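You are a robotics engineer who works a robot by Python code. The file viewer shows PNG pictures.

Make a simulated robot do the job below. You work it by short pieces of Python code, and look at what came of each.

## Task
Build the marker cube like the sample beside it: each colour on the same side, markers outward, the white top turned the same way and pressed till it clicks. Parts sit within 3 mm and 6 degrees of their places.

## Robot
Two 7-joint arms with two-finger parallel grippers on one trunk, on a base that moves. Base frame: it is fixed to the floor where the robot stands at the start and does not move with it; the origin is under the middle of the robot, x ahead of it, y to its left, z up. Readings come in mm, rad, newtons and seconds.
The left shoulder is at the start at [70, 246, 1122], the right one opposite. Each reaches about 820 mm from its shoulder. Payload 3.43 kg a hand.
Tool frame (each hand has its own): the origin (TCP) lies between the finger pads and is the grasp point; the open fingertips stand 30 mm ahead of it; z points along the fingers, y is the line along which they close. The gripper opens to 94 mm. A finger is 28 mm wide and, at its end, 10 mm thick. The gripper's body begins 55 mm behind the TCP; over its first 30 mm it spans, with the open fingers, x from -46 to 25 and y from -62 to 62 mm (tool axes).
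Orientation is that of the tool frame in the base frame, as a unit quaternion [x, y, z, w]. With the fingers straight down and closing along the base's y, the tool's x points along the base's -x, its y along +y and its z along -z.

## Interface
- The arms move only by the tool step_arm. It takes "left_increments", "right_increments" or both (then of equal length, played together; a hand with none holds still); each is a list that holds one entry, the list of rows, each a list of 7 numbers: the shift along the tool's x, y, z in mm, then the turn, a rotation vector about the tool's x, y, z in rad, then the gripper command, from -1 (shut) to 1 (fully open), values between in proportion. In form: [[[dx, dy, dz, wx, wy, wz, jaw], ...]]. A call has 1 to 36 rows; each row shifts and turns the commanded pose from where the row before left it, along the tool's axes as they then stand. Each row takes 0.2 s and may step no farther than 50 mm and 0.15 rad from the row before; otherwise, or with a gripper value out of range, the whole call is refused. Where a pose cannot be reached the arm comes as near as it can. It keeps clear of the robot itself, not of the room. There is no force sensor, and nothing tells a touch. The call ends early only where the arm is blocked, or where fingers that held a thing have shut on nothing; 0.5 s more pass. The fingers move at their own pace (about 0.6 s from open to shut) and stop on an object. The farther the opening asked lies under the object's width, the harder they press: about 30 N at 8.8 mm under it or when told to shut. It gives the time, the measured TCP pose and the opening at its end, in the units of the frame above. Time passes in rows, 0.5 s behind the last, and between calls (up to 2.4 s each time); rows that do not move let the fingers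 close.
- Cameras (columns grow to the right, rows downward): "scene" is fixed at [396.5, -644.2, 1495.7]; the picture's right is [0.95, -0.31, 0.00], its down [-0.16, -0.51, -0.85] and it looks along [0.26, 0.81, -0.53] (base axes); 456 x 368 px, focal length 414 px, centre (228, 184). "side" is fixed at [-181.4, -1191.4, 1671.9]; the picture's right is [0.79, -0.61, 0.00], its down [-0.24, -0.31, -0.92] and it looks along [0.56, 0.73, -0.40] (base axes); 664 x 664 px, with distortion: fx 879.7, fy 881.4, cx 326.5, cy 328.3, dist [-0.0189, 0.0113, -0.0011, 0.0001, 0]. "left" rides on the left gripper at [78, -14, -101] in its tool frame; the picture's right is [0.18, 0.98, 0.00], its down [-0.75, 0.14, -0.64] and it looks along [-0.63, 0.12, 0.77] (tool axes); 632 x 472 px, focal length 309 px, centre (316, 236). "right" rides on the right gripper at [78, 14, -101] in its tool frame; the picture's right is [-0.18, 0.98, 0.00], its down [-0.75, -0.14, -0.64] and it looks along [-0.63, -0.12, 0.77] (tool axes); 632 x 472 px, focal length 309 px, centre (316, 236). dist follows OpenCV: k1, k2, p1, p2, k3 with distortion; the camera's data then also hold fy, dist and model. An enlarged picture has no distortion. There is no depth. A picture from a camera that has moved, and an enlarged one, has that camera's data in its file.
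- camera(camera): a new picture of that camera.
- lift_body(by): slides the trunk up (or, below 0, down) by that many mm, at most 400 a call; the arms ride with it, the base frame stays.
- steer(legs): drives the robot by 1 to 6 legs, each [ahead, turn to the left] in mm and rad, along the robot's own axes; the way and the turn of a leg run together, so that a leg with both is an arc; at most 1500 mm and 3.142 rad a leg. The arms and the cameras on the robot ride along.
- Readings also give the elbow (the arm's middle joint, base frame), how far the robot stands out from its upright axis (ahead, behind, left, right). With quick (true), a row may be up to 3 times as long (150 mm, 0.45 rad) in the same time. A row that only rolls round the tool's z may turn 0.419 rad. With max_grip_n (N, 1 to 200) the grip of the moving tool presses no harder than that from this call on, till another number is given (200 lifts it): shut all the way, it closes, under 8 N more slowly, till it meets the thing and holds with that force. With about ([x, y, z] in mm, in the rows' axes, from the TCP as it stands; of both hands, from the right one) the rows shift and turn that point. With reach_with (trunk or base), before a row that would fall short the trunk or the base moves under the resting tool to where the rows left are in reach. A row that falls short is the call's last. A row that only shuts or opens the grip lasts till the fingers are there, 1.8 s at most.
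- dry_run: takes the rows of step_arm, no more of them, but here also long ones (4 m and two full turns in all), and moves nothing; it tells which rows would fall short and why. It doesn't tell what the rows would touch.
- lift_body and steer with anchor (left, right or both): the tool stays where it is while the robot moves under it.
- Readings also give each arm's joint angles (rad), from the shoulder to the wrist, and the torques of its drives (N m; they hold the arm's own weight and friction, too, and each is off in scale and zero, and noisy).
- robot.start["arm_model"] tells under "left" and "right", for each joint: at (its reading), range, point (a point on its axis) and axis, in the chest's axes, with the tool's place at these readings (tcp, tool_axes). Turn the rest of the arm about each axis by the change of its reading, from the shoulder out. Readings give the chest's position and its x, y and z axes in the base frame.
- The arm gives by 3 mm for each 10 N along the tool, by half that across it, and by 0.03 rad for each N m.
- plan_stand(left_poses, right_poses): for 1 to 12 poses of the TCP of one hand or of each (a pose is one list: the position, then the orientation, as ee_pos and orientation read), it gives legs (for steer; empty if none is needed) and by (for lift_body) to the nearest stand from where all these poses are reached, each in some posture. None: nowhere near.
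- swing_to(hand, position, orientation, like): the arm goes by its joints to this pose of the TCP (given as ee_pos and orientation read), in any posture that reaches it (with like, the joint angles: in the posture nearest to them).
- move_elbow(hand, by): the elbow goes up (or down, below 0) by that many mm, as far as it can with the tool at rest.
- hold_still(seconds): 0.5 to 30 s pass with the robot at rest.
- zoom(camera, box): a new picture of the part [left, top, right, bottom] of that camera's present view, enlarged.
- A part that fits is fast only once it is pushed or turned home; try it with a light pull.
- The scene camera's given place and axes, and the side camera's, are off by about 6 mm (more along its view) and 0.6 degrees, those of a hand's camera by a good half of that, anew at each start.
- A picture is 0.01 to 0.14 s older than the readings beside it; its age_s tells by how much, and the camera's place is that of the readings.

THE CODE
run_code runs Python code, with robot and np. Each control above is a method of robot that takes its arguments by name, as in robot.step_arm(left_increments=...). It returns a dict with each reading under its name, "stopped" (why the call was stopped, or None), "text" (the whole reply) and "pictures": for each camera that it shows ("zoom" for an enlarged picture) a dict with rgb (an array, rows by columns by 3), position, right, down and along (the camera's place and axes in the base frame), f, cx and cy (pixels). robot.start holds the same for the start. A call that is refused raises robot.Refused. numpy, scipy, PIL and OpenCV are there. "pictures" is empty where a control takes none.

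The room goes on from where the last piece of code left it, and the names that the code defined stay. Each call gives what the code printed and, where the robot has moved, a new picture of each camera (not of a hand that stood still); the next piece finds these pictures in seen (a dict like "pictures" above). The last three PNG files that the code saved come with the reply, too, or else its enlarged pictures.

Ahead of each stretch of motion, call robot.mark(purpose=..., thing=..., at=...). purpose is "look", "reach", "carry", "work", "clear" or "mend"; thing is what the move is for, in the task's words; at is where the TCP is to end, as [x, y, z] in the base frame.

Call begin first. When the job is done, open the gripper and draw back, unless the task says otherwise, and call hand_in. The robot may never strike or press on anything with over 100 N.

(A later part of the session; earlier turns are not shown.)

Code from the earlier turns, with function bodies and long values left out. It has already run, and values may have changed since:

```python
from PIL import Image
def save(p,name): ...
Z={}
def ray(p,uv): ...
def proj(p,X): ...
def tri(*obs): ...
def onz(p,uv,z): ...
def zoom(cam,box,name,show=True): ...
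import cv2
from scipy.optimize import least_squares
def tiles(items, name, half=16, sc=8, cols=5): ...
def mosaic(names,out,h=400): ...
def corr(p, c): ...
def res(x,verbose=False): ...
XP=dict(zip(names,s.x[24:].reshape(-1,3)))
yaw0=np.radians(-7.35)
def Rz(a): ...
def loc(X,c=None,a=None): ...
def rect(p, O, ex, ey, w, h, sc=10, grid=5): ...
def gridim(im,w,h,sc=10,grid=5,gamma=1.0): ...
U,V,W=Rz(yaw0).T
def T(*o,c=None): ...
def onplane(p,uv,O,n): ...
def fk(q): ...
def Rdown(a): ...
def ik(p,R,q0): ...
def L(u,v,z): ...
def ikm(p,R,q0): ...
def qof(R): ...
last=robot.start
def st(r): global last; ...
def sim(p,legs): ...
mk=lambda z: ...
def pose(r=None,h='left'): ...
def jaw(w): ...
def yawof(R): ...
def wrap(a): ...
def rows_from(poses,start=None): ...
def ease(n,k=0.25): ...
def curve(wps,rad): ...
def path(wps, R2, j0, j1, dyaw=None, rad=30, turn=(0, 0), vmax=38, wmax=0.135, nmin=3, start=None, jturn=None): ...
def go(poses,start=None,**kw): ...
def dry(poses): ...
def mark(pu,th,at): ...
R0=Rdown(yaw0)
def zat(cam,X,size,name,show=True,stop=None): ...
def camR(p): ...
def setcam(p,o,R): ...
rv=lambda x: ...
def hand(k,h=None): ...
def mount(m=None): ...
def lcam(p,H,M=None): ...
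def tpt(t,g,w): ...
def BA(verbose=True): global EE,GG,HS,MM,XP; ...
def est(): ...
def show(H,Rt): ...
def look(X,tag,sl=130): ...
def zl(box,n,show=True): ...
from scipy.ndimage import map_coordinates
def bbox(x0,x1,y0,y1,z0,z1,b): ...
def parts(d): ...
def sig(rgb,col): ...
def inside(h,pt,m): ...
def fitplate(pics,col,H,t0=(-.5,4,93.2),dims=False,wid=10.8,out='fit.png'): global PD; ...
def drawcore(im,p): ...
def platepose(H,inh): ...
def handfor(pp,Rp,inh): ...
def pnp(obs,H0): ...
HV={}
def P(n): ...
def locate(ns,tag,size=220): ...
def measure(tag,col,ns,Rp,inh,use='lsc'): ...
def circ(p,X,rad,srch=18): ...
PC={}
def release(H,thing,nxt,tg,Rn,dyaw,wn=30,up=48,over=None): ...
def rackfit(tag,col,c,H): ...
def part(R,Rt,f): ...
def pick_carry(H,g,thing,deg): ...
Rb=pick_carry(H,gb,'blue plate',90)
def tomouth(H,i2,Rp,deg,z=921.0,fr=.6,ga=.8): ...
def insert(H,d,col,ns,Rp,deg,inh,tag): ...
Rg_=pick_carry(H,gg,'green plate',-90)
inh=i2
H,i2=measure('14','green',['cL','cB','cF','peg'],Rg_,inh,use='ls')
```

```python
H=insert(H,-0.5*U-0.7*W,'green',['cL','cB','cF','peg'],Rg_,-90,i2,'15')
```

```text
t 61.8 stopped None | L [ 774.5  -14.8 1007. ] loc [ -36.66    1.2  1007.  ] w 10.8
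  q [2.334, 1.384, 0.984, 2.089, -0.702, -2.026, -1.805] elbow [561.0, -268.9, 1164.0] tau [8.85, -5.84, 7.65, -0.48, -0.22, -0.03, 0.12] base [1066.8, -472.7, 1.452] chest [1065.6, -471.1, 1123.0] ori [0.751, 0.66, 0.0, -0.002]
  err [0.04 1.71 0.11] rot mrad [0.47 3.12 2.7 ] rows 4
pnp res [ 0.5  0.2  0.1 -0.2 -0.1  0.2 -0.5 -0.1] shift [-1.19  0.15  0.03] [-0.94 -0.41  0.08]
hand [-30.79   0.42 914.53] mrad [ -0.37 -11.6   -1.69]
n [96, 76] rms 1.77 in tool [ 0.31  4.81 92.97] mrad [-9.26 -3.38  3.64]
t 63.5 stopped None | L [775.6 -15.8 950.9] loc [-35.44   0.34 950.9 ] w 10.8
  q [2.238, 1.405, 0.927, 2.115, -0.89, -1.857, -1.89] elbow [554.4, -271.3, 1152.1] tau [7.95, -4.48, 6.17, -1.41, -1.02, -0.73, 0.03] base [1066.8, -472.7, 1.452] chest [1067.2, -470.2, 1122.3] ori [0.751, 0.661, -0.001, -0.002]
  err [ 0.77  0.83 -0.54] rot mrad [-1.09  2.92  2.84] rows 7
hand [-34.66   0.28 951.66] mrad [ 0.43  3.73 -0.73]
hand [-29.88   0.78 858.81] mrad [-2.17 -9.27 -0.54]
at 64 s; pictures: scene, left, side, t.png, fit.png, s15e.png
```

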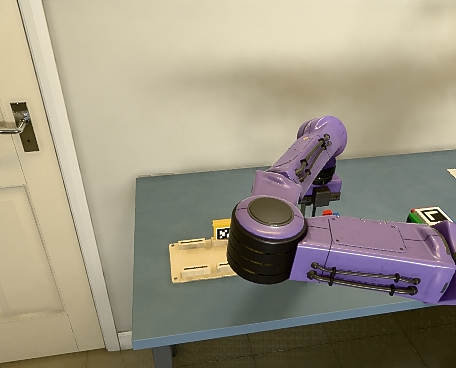

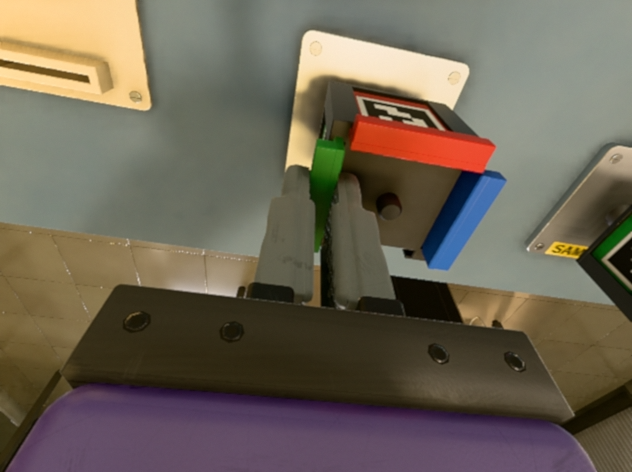

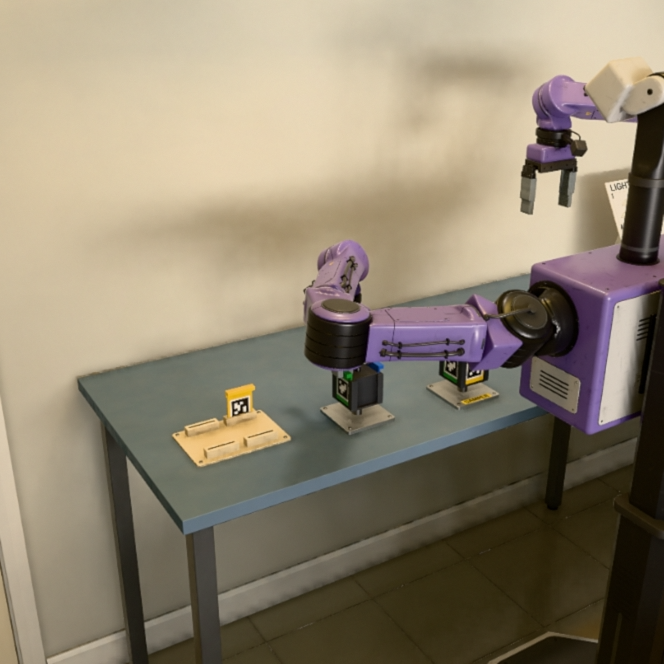

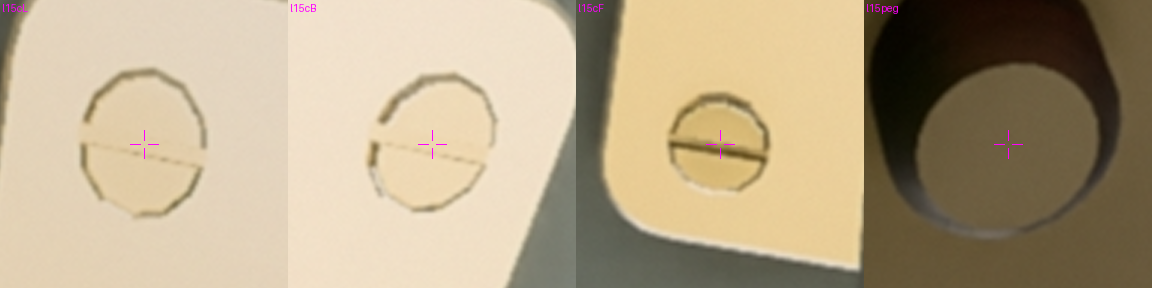

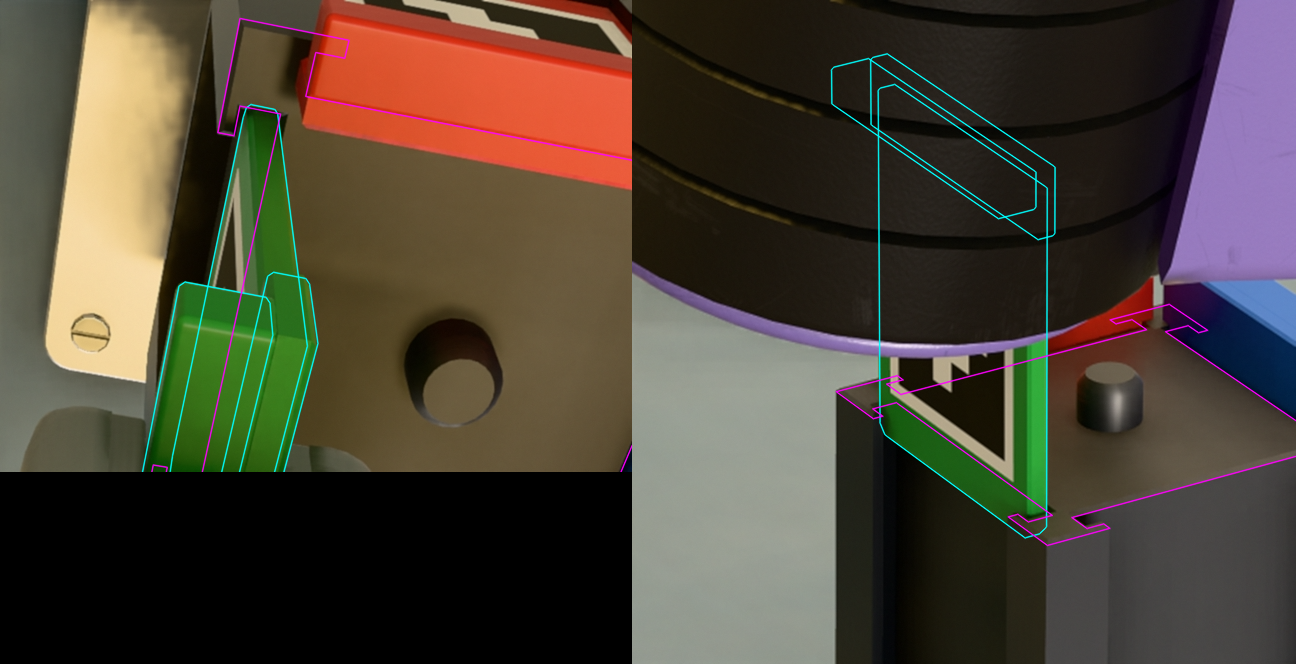

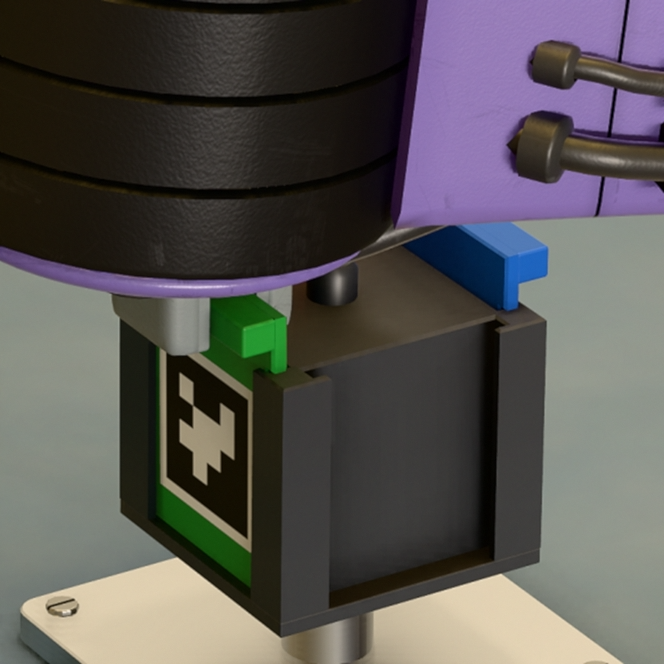

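```python
gy=L(PC['yel'][0],91.2,916.5)
H=est()
r=release(H,'green plate','yellow plate',gy,R0,np.pi/2,wn=32)
H=est();show(H,R0);rackfit('16','yellow',PC['yel'],H)
```

```text
t 64.9 stopped None | L [772.8 -16.7 972.4] loc [-38.1   -0.91 972.4 ] w 24.8
  q [2.283, 1.407, 0.942, 2.112, -0.82, -1.925, -1.859] elbow [558.0, -275.5, 1152.6] tau [9.26, -5.74, 7.41, 0.39, -0.25, -0.08, 0.18] base [1066.8, -472.7, 1.452] chest [1065.2, -470.7, 1121.0] ori [0.751, 0.661, 0.0, -0.003]
  err [-3.44 -1.19 -1.26] rot mrad [3.54 0.77 1.7 ] rows 3
t 68.6 stopped None | L [614.6  98.  941.2] loc [-209.68   92.61  941.2 ] w 31.1
  q [2.108, 1.248, 0.906, 1.4, -0.845, -1.749, -0.958] elbow [574.7, -231.1, 1167.7] tau [12.4, -5.99, 7.63, -0.51, -0.42, -0.06, 0.12] base [1066.8, -472.7, 1.452] chest [1065.4, -469.3, 1122.5] ori [0.064, 0.998, -0.002, 0.0]
  err [-0.05  1.41  0.7 ] rot mrad [-3.99 -0.26  0.2 ] rows 16
hand [-209.12   92.9   941.68] mrad [-2.75 -0.34 -2.19]
at 69 s; pictures: scene, left, side, fit.png
```

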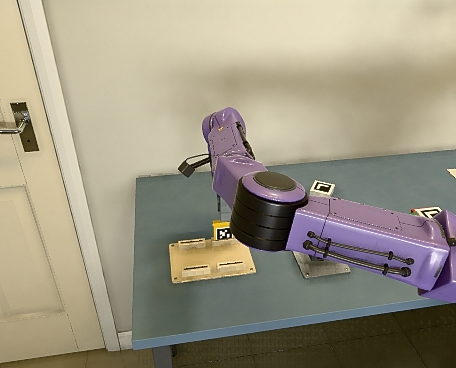

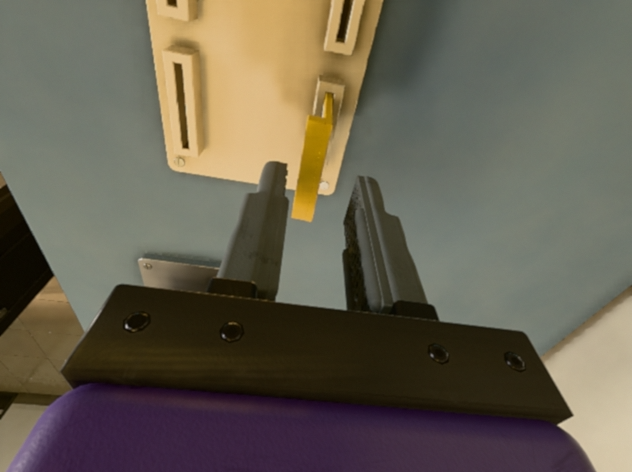

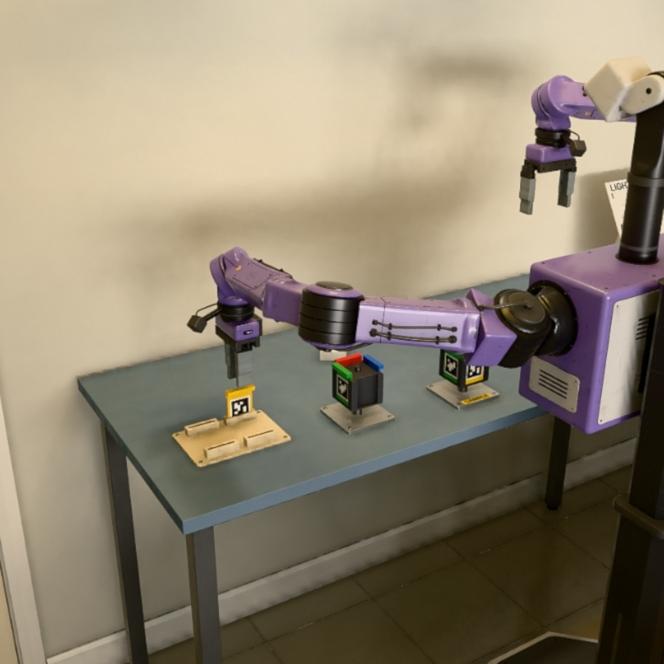

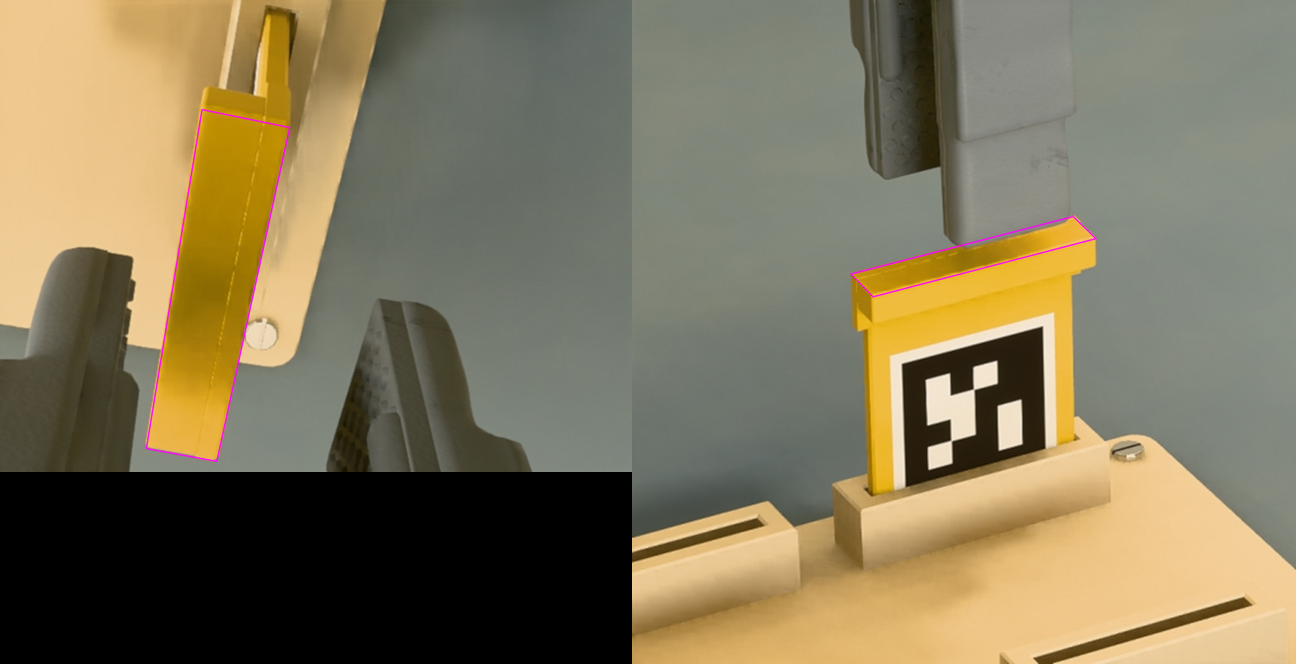

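```python
H=est()
Ry=pick_carry(H,gy+1.2*V,'yellow plate',0)
```

```text
t 70.2 stopped None | L [612.4  97.7 914.5] loc [-211.82   92.03  914.5 ] w 10.7
  q [2.065, 1.253, 0.888, 1.401, -0.885, -1.66, -1.005] elbow [576.5, -232.9, 1159.8] tau [12.09, -5.85, 7.77, -0.77, -0.27, -0.17, 0.24] base [1066.8, -472.7, 1.452] chest [1065.3, -469.6, 1122.5] ori [0.066, 0.998, 0.002, 0.001]
  err [-2.19 -0.37 -2.  ] rot mrad [ 5.49 -1.57 -2.69] rows 5
hand [-211.97   91.53  915.38] mrad [ 4.38 -1.16 -4.76]
t 74.4 stopped None | L [ 810.2  -54.9 1017.1] loc [   3.88  -34.01 1017.1 ] w 10.7
  q [2.527, 1.367, 0.846, 2.241, -0.641, -2.011, -0.093] elbow [562.1, -276.5, 1180.2] tau [7.76, -6.18, 6.73, -0.97, -0.41, 0.01, 0.09] base [1066.8, -472.7, 1.452] chest [1065.4, -469.4, 1122.4] ori [0.062, 0.998, 0.001, -0.003]
  err [ 3.88  1.19 -1.4 ] rot mrad [1.61 6.12 4.19] rows 19
at 74 s; pictures: scene, left, side
```

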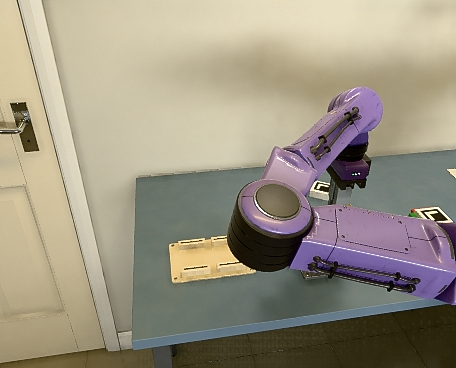

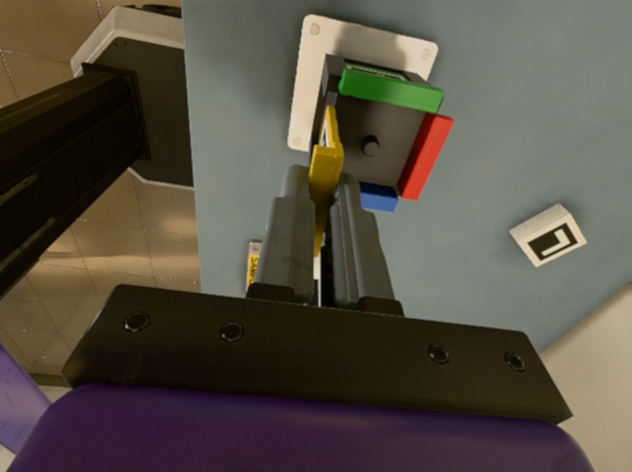

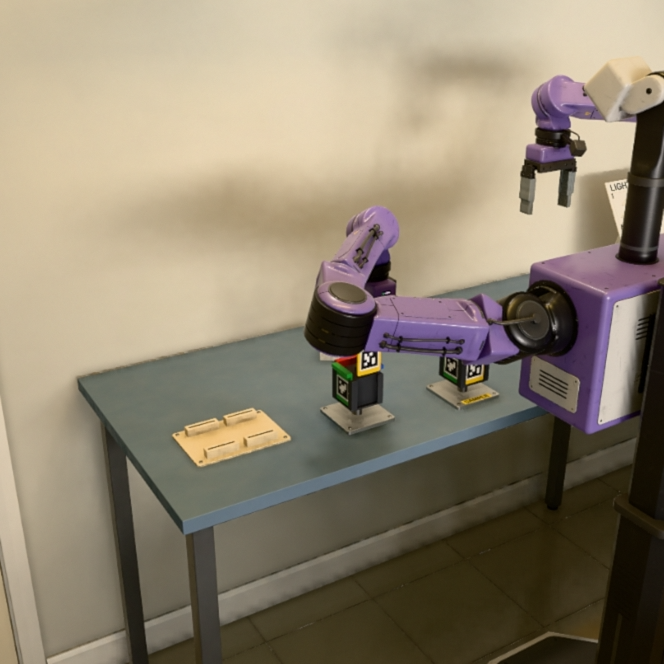

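```python
inh=(np.array([0,4,93.]),np.eye(3))
H,i2=measure('17','yellow',['cF','cL','cR','peg'],Ry,inh)
zl([305,75,365,120],'lz');
```

```text
pnp res [-0.8 -0.1  0.3  0.1 -0.4 -0.1  0.5  0. ] shift [ 1.09 -0.34 -0.66] [ 0.98  0.36 -0.06]
hand [   3.57  -34.44 1017.8 ] mrad [1.26 5.48 3.74]
n [38, 88, 0] rms 1.02 in tool [-1.53  3.23 91.28] mrad [10.37 -0.46  3.99]
plate:
hand [  4.59 -31.09 926.52] mrad [-9.12  5.   -0.22]
at 74 s; pictures: t.png, fit.png, lz.png
```

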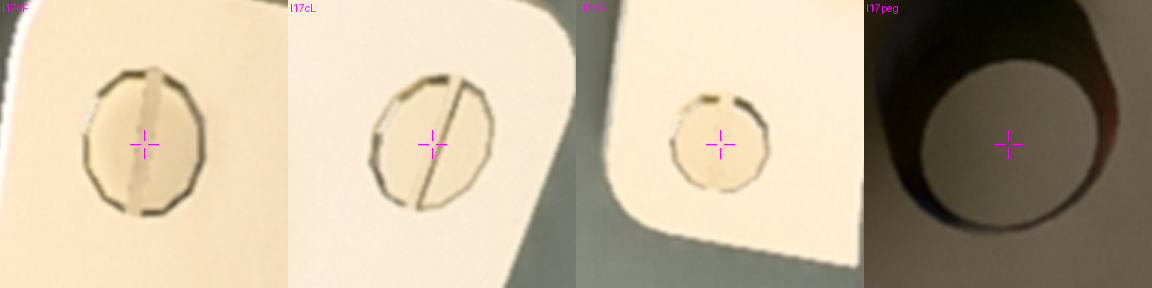

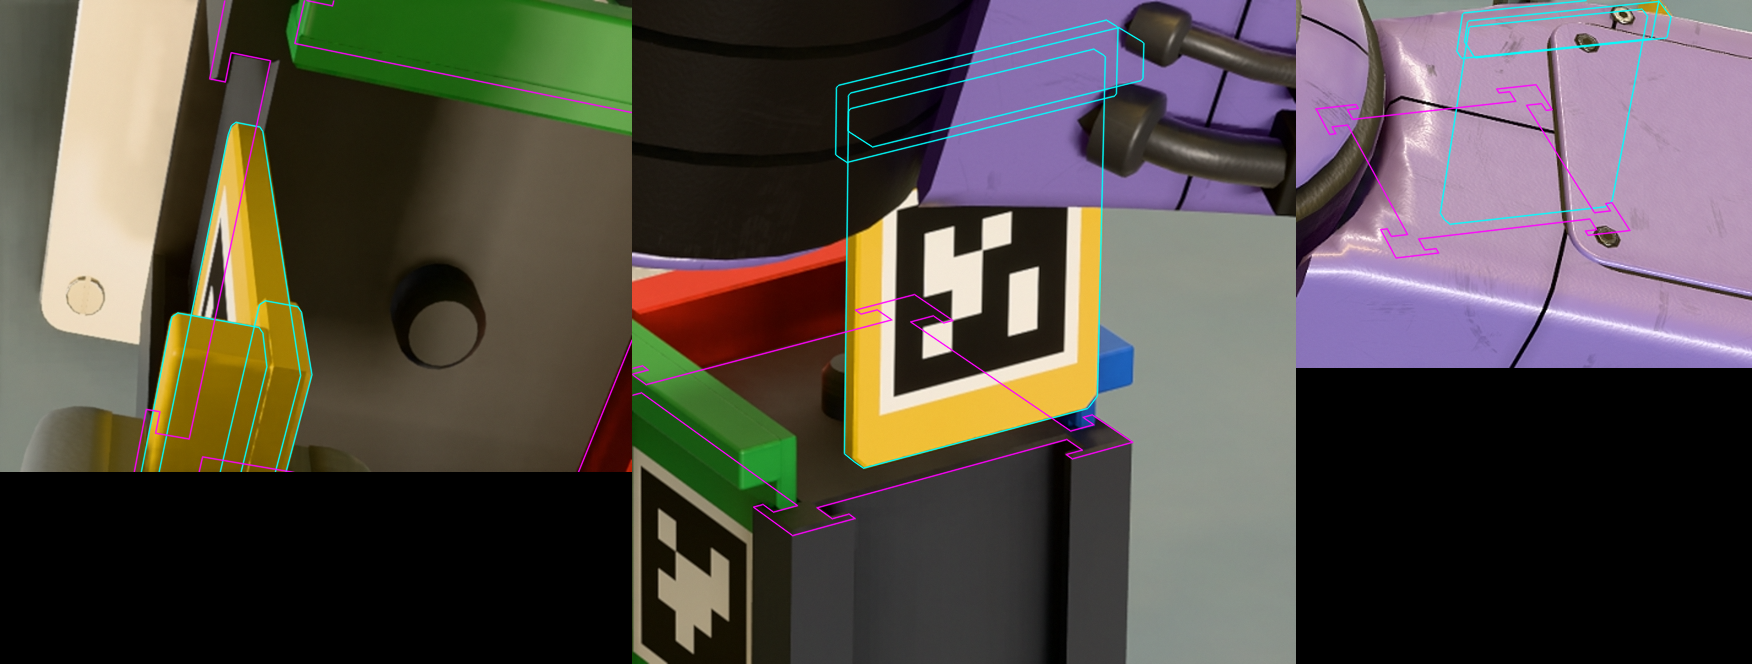

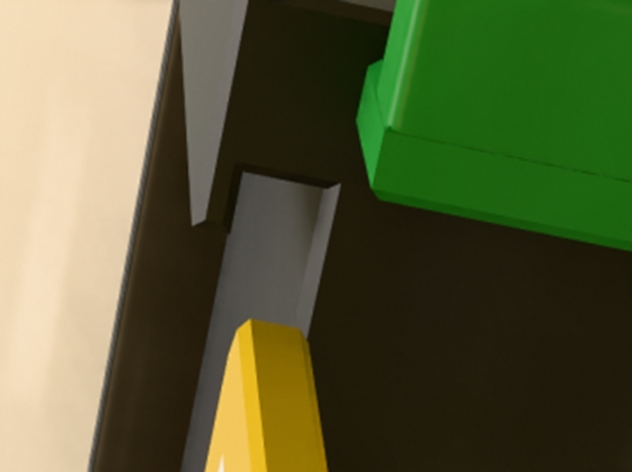

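```python
inh=i2
r=tomouth(H,i2,Ry,0,z=921.5,fr=.5,ga=.85)
```

```text
t 75.5 stopped None | L [ 806.   -55.8 1013.3] loc [  -0.18  -35.44 1013.3 ] w 10.7
  q [2.525, 1.386, 0.838, 2.244, -0.654, -2.016, -0.099] elbow [558.8, -281.4, 1170.9] tau [7.53, -6.87, 6.97, -1.04, -0.4, 0.0, 0.11] base [1066.8, -472.7, 1.452] chest [1065.4, -469.5, 1122.4] ori [0.062, 0.998, 0.001, -0.003]
  err [ 0.38 -0.22  0.54] rot mrad [-4.21  3.14  0.34] rows 3
at 76 s; pictures: scene, left, side
```

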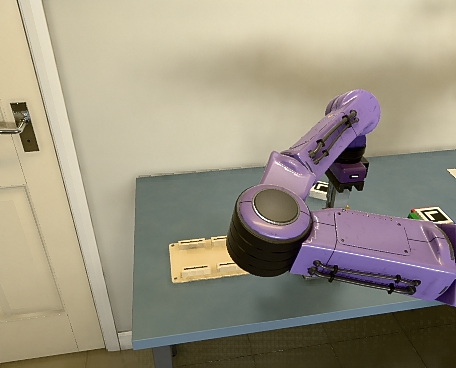

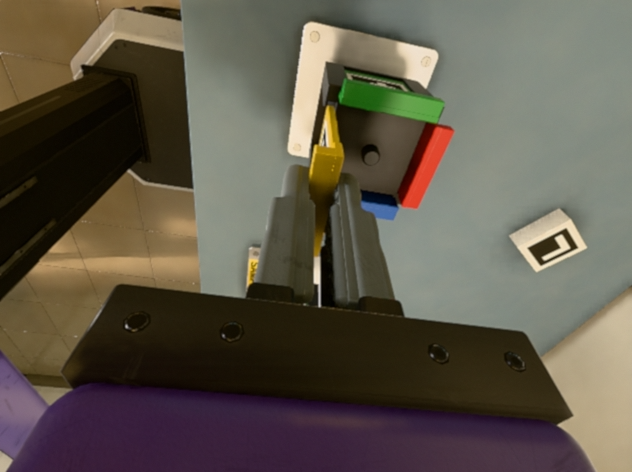

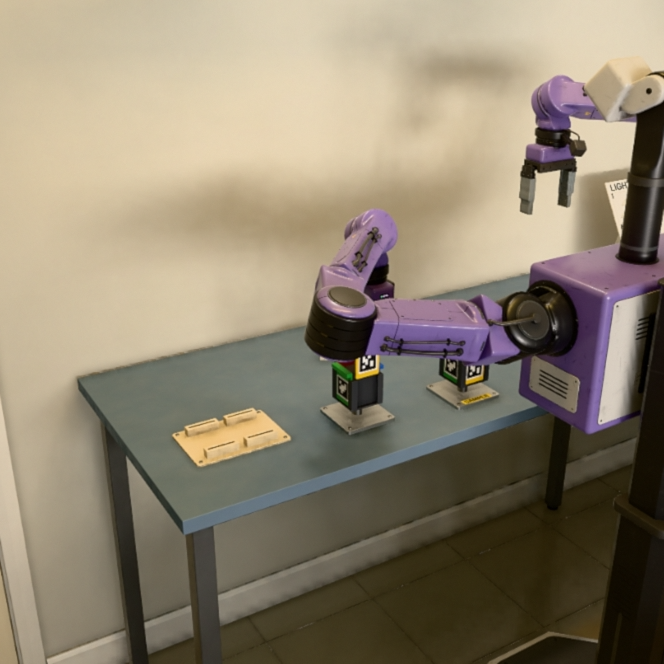

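```python
H,i2=measure('18','yellow',['cF','cL','cR','peg'],Ry,inh,use='ls')
zl([305,80,365,125],'lz');
```

```text
pnp res [-0.4 -0.2  0.2  0.5 -0.3 -0.1  0.3 -0.2] shift [ 0.1  -0.07 -0.24] [ 0.36 -0.22  0.43]
hand [  -0.63  -35.42 1013.8 ] mrad [1.35 5.87 4.76]
n [29, 89] rms 1.63 in tool [-1.55  3.43 91.65] mrad [ 8.27 -0.2   4.53]
plate:
hand [  0.36 -31.85 922.14] mrad [-6.93  5.66  0.26]
at 76 s; pictures: t.png, fit.png, lz.png
```

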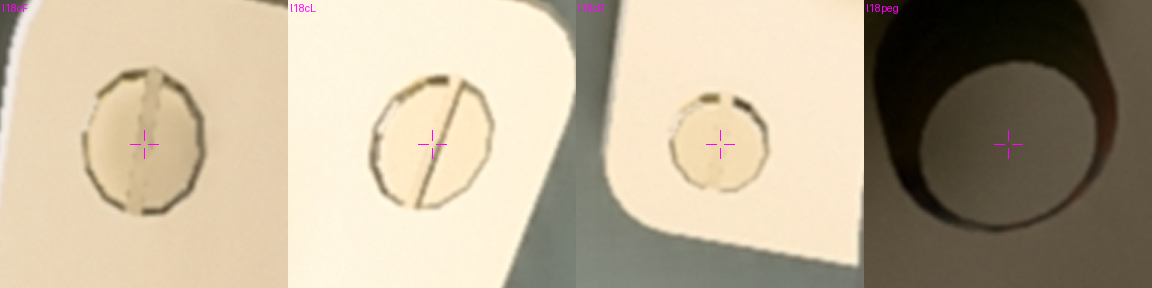

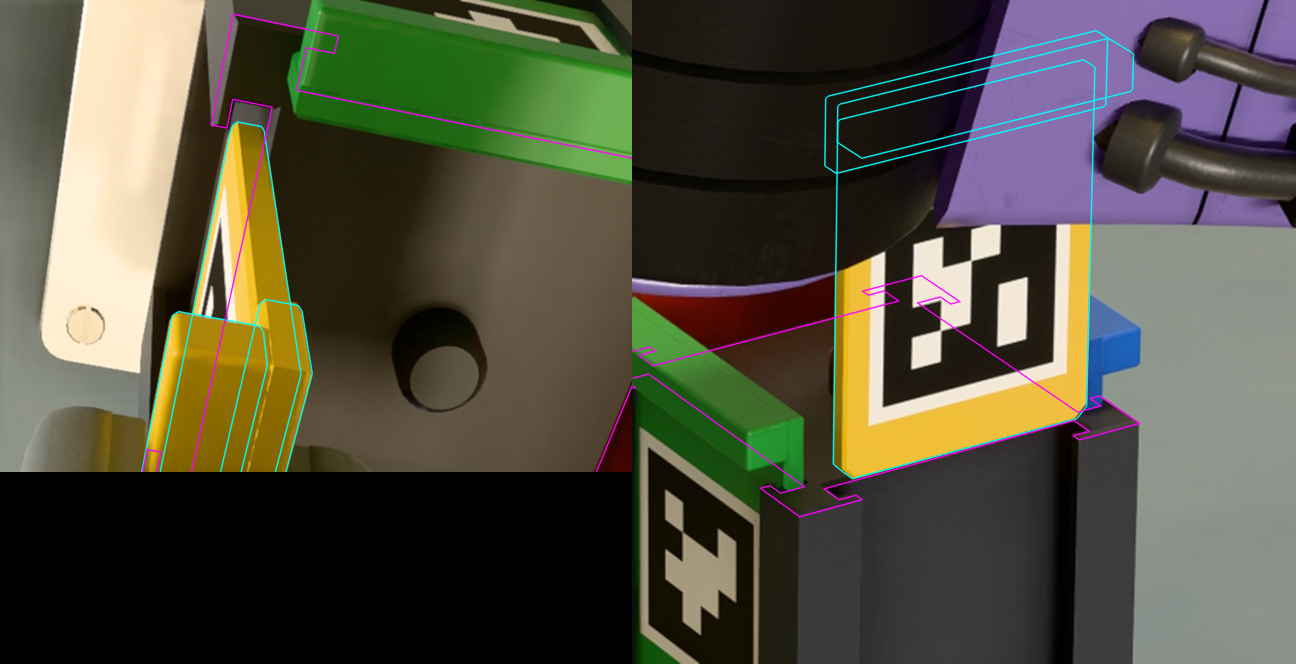

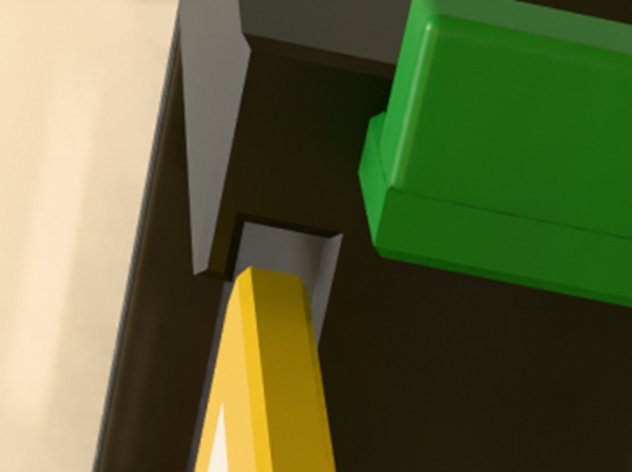

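```python
zt_=zl([490,190,610,280],'l18top',False)
H=insert(H,-0.2*U+0.35*V-1.0*W,'yellow',['cF','cL','cR','peg'],Ry,0,i2,'19')
```

```text
t 76.7 stopped None | L [ 806.1  -54.1 1005.1] loc [  -0.29  -33.74 1005.1 ] w 10.7
  q [2.51, 1.391, 0.829, 2.25, -0.686, -1.993, -0.112] elbow [556.8, -281.2, 1169.9] tau [7.89, -6.39, 7.03, -0.67, -0.45, -0.02, 0.14] base [1066.8, -472.7, 1.452] chest [1065.3, -469.4, 1122.4] ori [0.061, 0.998, 0.001, -0.003]
  err [ 0.54  1.33 -0.7 ] rot mrad [0.26 0.25 1.43] rows 4
pnp res [-0.6 -0.1 -0.1  0.4  0.1 -0.2  0.3 -0.1] shift [ 0.03 -0.58  0.17] [ 0.81 -0.23  0.06]
hand [ -0.18 -31.43 914.17] mrad [-6.29  5.24 -0.31]
n [19, 93] rms 1.54 in tool [-0.59  1.94 90.77] mrad [10.34  0.26  2.31]
t 78.5 stopped None | L [804.5 -54.1 950. ] loc [ -1.88 -33.94 950.  ] w 10.6
  q [2.403, 1.417, 0.766, 2.278, -0.899, -1.829, -0.192] elbow [557.6, -280.1, 1157.5] tau [7.58, -6.58, 6.18, 0.09, -0.48, 0.04, 0.28] base [1066.8, -472.7, 1.452] chest [1065.6, -471.2, 1122.9] ori [0.063, 0.998, 0.004, -0.001]
  err [-0.78  1.15 -0.25] rot mrad [ 5.86 -2.93 -2.01] rows 7
hand [ -1.56 -34.36 950.97] mrad [7.08 2.61 1.7 ]
hand [ -0.26 -30.28 859.34] mrad [-1.19  2.42 -2.82]
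at 78 s; pictures: scene, left, side, t.png, fit.png, s19e.png
```

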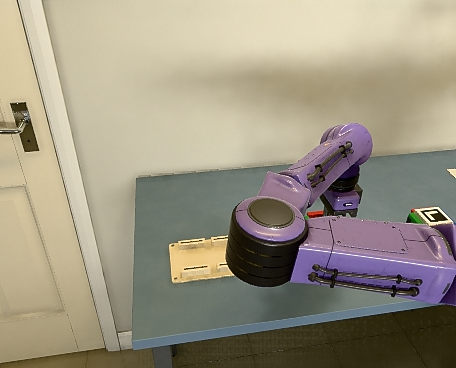

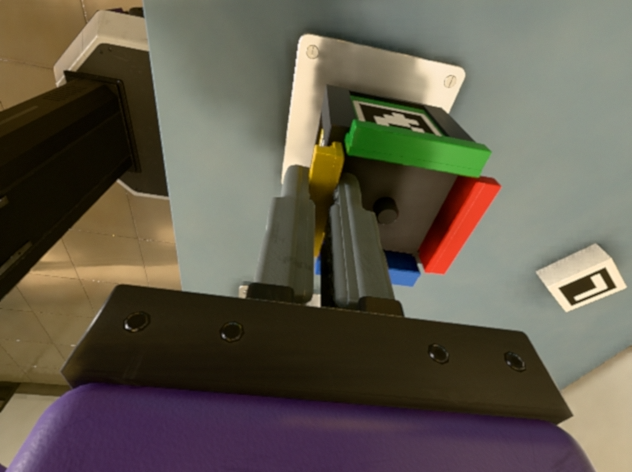

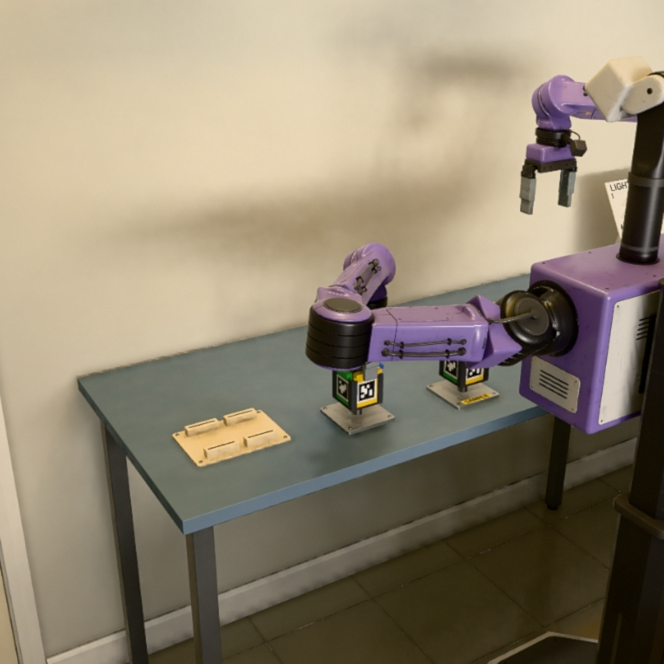

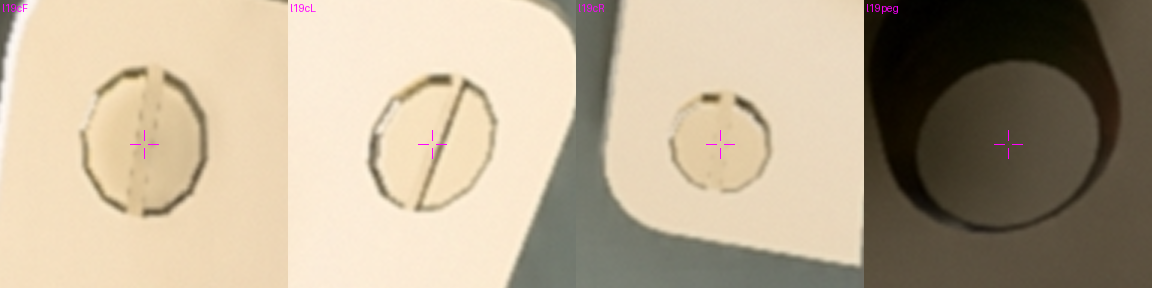

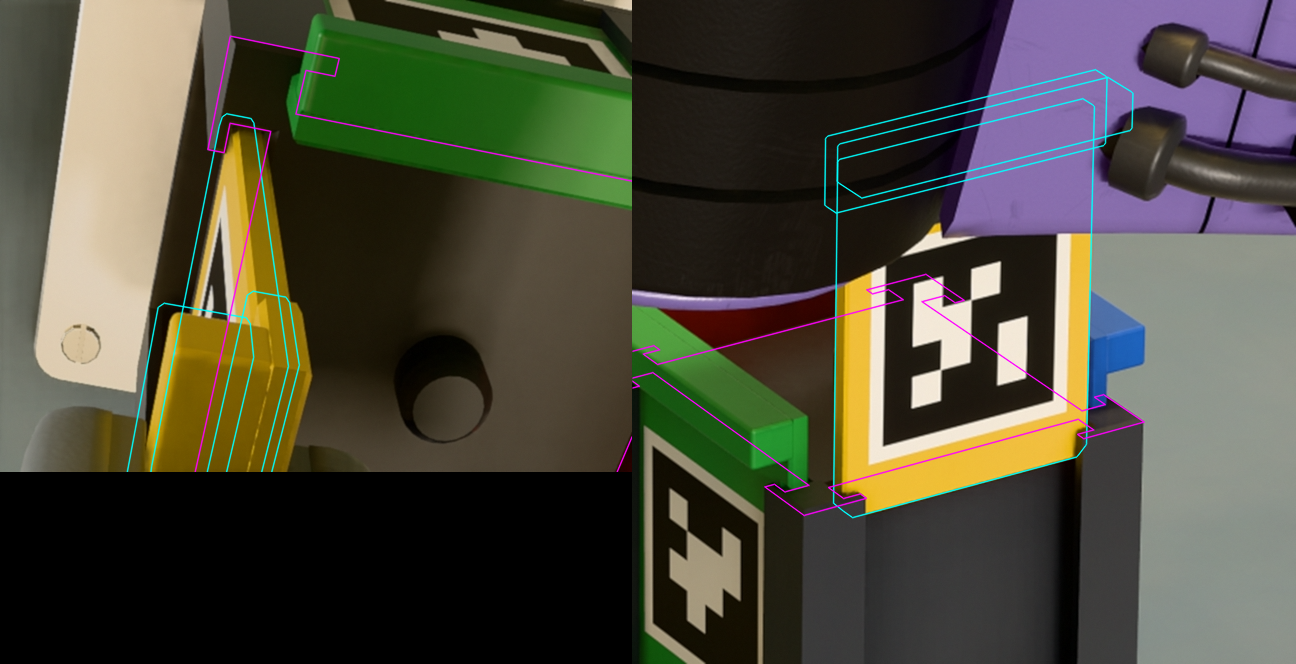

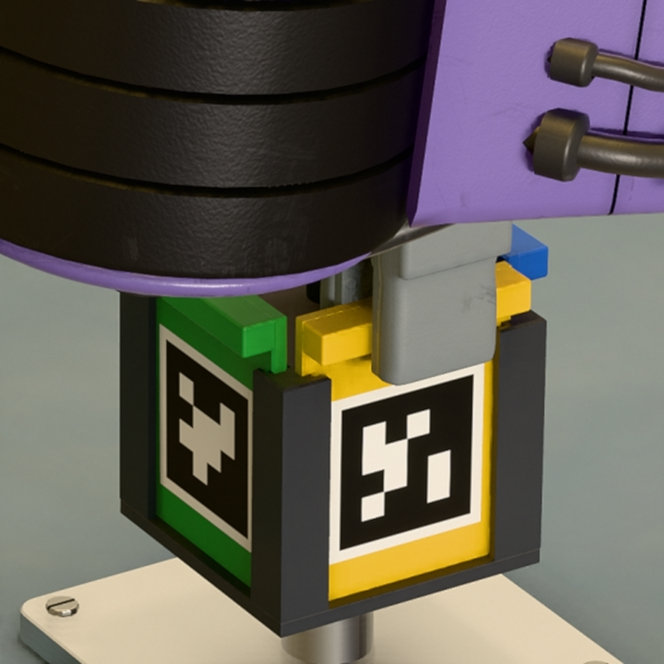

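```python
ct=np.mean([XP[k] for k in('topFL','topFR','topBR','topBL')],0);cw=np.mean([XP[k] for k in('wL','wF','wB','wR')],0)
d=XP['topFR']-XP['topFL']+XP['topBR']-XP['topBL'];e=XP['topBL']-XP['topFL']+XP['topBR']-XP['topFR']
at=(np.arctan2(d[1],d[0])+np.arctan2(e[1],e[0])-np.pi/2)/2
print(ct,np.degrees(at),np.linalg.norm(d)/2,np.linalg.norm(e)/2,'sample top',cw,'table',XP['tF'][2])
print('bottom corner',T(('l1_top',308,72),('s_core',276,185),('c_top',271,248)))
A=Rz(at)
ims=[gridim(rect(P('s_d2'),cw,U,V,40,40,sc=6),40,40,sc=6,grid=10),gridim(rect(P('l1_top'),ct,A[:,0],A[:,1],40,40,sc=6),40,40,sc=6,grid=10),gridim(rect(P('l18top'),ct,A[:,0],A[:,1],40,40,sc=6),40,40,sc=6,grid=10)]
Image.fromarray(np.hstack([np.array(i) for i in ims])).save('m.png')
Rt=Rdown(at+np.pi/2);gt=ct+W*(30-7.5)
dry([(pose()[0]+W*45,pose()[1],0),(gt+W*80,Rt,0),(gt-W*3,Rt,0),(gt+W*130,Rt,0),(L(0,0,1000),Rb,0),(L(0,0,955),Rb,0)])
```

```text
[949.57 228.38 843.16] -41.99786004870691 57.38639564111703 57.677915167307184 sample top [1043.67  -81.95  943.18] table 818.8887697851543
bottom corner (array([951.86, 188.05, 821.42]), 0.37842387474690675)
every row is in reach
at 78 s; pictures: scene, side, m.png
```

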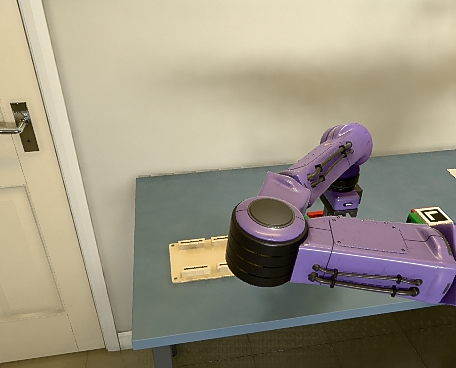

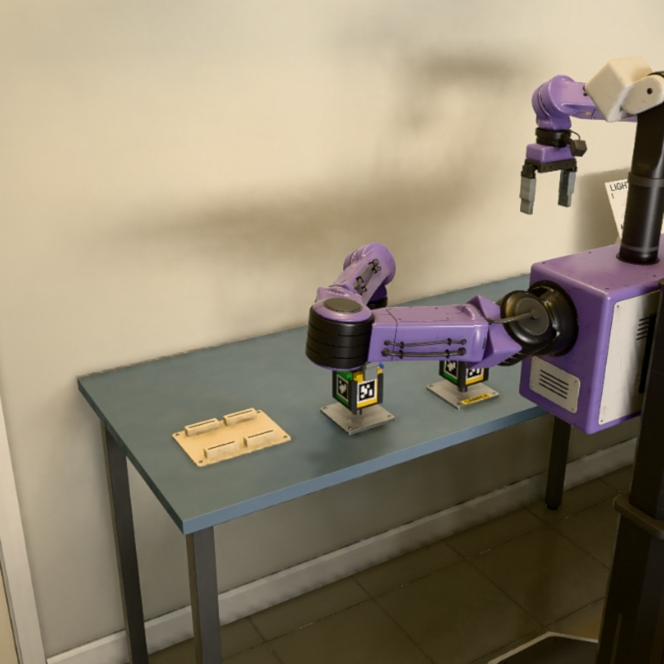

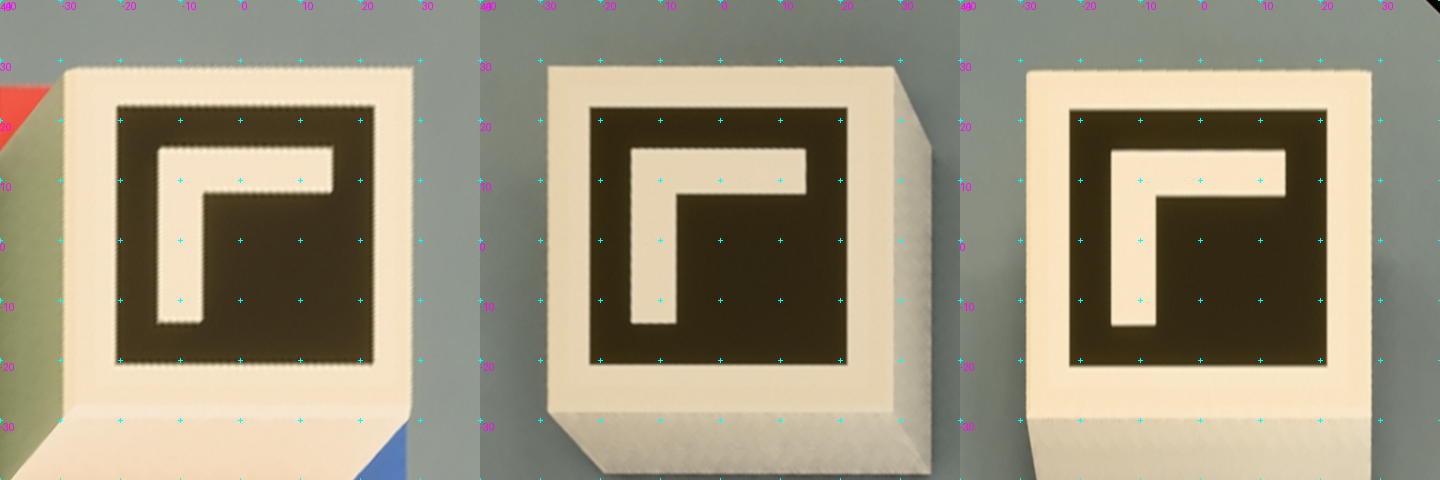

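```python
H=est()
r=release(H,'yellow plate','white top',gt,Rt,at+np.pi/2-yaw0,wn=78,over=950)
```

```text
t 79.8 stopped None | L [804.7 -53.  971. ] loc [ -1.82 -32.83 971.  ] w 24.9
  q [2.45, 1.414, 0.784, 2.271, -0.824, -1.89, -0.168] elbow [554.2, -281.2, 1160.4] tau [7.45, -6.84, 6.77, -0.25, -0.43, -0.05, 0.21] base [1066.8, -472.7, 1.452] chest [1065.1, -469.8, 1123.3] ori [0.063, 0.998, 0.004, -0.001]
  err [-0.26  1.53 -1.97] rot mrad [ 0.77 -0.1   0.5 ] rows 3
t 83.4 stopped None | L [948.7 225.9 888.4] loc [105.31 262.2  888.4 ] w 77.0
  q [1.705, 0.192, 0.908, 0.634, -0.487, -1.583, 0.173] elbow [830.0, -83.7, 1141.7] tau [19.78, -0.25, 3.35, -4.09, -0.43, 0.0, 0.08] base [1066.8, -472.7, 1.452] chest [1065.1, -469.8, 1122.8] ori [-0.408, 0.913, -0.003, 0.002]
  err [-0.54 -2.57 -1.26] rot mrad [-3.04 -6.54  2.71] rows 16
at 83 s; pictures: scene, left, side
```

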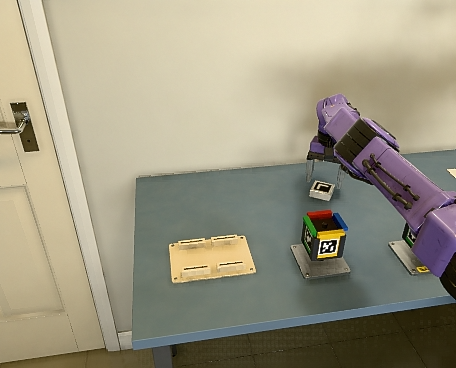

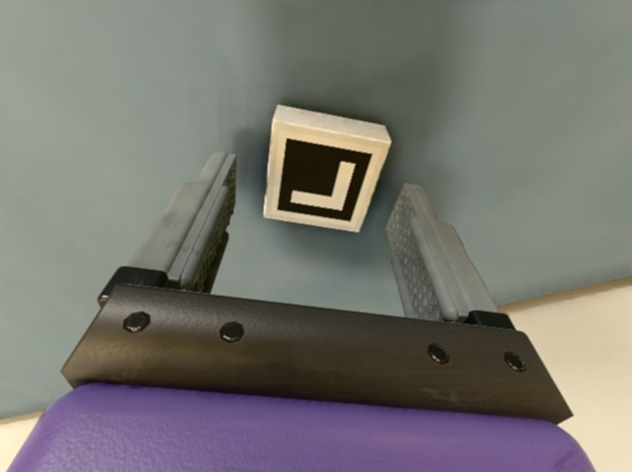

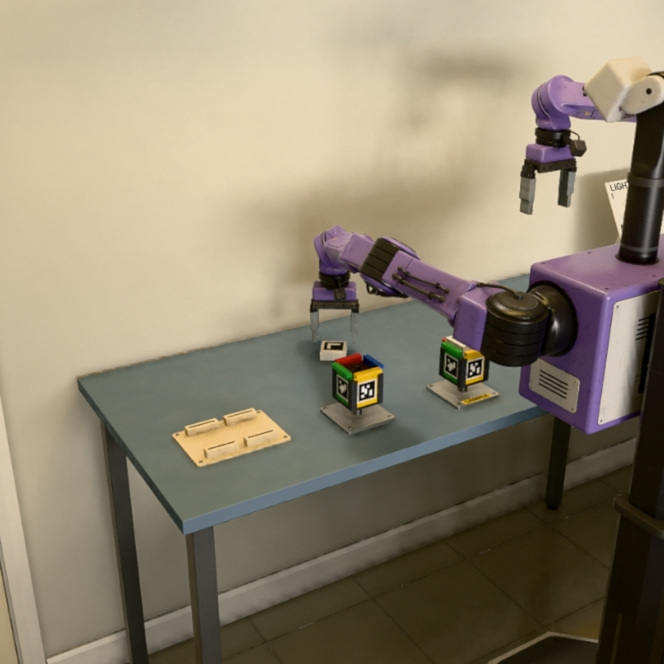

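```python
H=est();HV[last['t']]=H;show(H,Rt);print(A.T@(H[0]-gt))
zat('left',ct,240,'l20');zat('side',ct+W*10,70,'s20')
gridim(rect(P('l20'),ct,A[:,0],A[:,1],40,40,sc=8),40,40,sc=8,grid=10).save('m.png')
```

```text
hand [105.71 262.08 888.68] mrad [-2.89 -6.81  2.04]
[ 1.41 -2.3  23.03]
at 83 s; pictures: l20.png, s20.png, m.png
```

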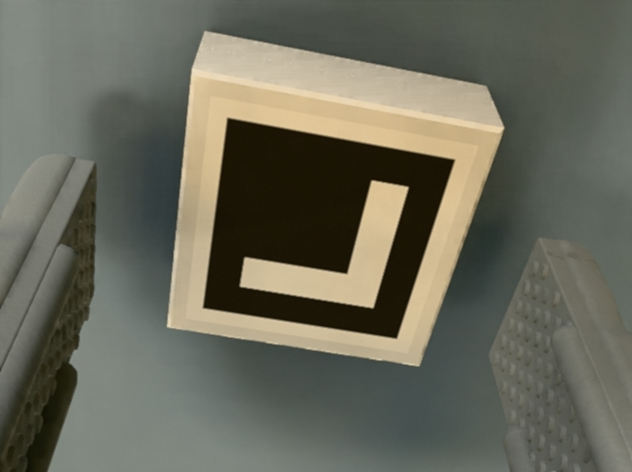

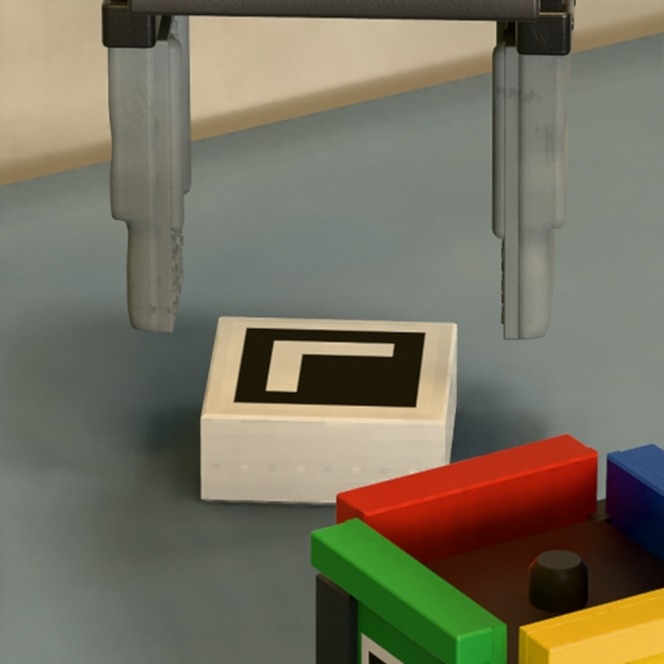

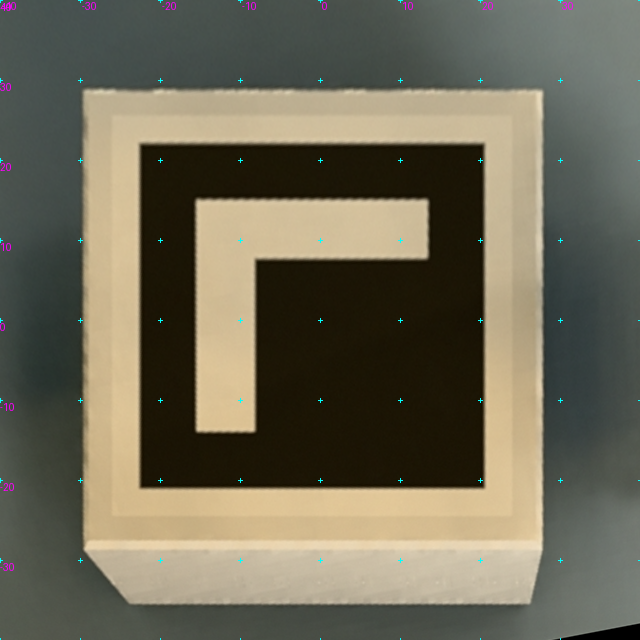

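```python
g=gt+A@[-.95,.6,.3];Rg=part(H[1],Rt,.6)
r=go(path([g],Rg,jaw(77),jaw(70),vmax=10,start=H)+[(g,Rg,-1)],start=H)
H=est();HV[last['t']]=H;show(H,Rt)
def topfit(tag,H,use='l',t0=(0,0,22.5)):
    # pose of the top's face in the tool frame from the edges of its black square
    x=np.r_[0,0,0,t0];x0=x.copy();h=21.5
    zl([215,90,455,270],'l'+tag,False)
    if 's' in use: zat('side',H[0]+H[1]@[0,0,40],70,'s'+tag,False)
    PP=[lcam(Z['l'+tag],H)]+([P('s'+tag)] if 's' in use else [])
    C=np.array([(-h,-h,0),(h,-h,0),(h,h,0),(-h,h,0.)])
    Wf=lambda x,v:H[0]+(x[3:]+v@rv(x[:3]).T)@H[1].T
    for rad in(12,5,3):
        M=[]
        for ip,p in enumerate(PP):
            g_=p['rgb'].astype(float).mean(-1);uv=proj(p,Wf(x,C));ts=np.arange(-rad-2,rad+2.01,.25)
            for i in range(4):
                t=uv[(i+1)%4]-uv[i];n=np.array([t[1],-t[0]])/np.linalg.norm(t);n*=np.sign(n@(uv[i]-uv.mean(0)))
                for a in np.linspace(.1,.9,20):
                    v=C[i]*(1-a)+C[(i+1)%4]*a;pt=proj(p,Wf(x,v))[0];s_=map_coordinates(g_,(pt+ts[:,None]*n-.5)[:,::-1].T,order=1)
                    gr=s_[4:]-s_[:-4];tt=ts[2:-2];i1=gr.argmax()
                    if gr[i1]<20: continue
                    w_=np.maximum(gr-.5*gr[i1],0)*(np.abs(tt-tt[i1])<2);M.append((ip,v,n,pt+n*(w_@tt)/w_.sum()))
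        f=lambda x:np.r_[[(proj(PP[ip],Wf(x,v))[0]-q)@n for ip,v,n,q in M],x[:3]/.02,(x-x0)[3:]/3]
        s=least_squares(f,x,loss='soft_l1',f_scale=.5,x_scale=[.01]*3+[1]*3);x=s.x
    print('top n',len(M),'rms',np.sqrt(np.mean(s.fun[:len(M)]**2)).round(2),'in tool',x[3:],'mrad',1000*x[:3])
    ims=[]
    for p in PP:
        im=p['rgb'].copy()
        for v in(C,C*28.7/h+[0,0,.5],C*28.7/h+[0,0,22.5]): cv2.polylines(im,[((proj(p,Wf(x,v))-.5)*16).astype(np.int32)],True,(255,0,255),1,cv2.LINE_AA,4)
        ims.append(np.pad(im,((0,664-im.shape[0]),(0,0),(0,0))))
    Image.fromarray(np.hstack(ims)).save('fit.png')
    return x[3:],rv(x[:3])
it=topfit('21',H)
it2=topfit('21',H,'ls');show(platepose(H,it2),Rt)
```

```text
t 85.2 stopped None | L [950.5 230.5 866.4] loc [106.51 267.   866.4 ] w 56.6
  q [1.637, 0.143, 0.901, 0.525, -0.483, -1.576, 0.131] elbow [845.4, -81.0, 1123.0] tau [19.9, 0.06, 2.74, -3.59, -0.32, -0.02, 0.18] base [1066.8, -472.7, 1.452] chest [1065.2, -470.0, 1122.8] ori [-0.408, 0.913, -0.001, -0.002]
  err [1.09 1.19 0.44] rot mrad [-2.64  5.1   1.89] rows 4
hand [105.86 266.77 866.48] mrad [-4.38  1.63  1.92]
top n 80 rms 0.03 in tool [ 0.33 -0.04 23.03] mrad [-1.27 -3.26  1.14]
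top n 160 rms 0.99 in tool [ 0.25 -0.15 23.17] mrad [-6.78 -4.97 -1.22]
hand [105.81 266.39 843.31] mrad [3.56 4.4  3.12]
at 85 s; pictures: scene, left, side, fit.png
```

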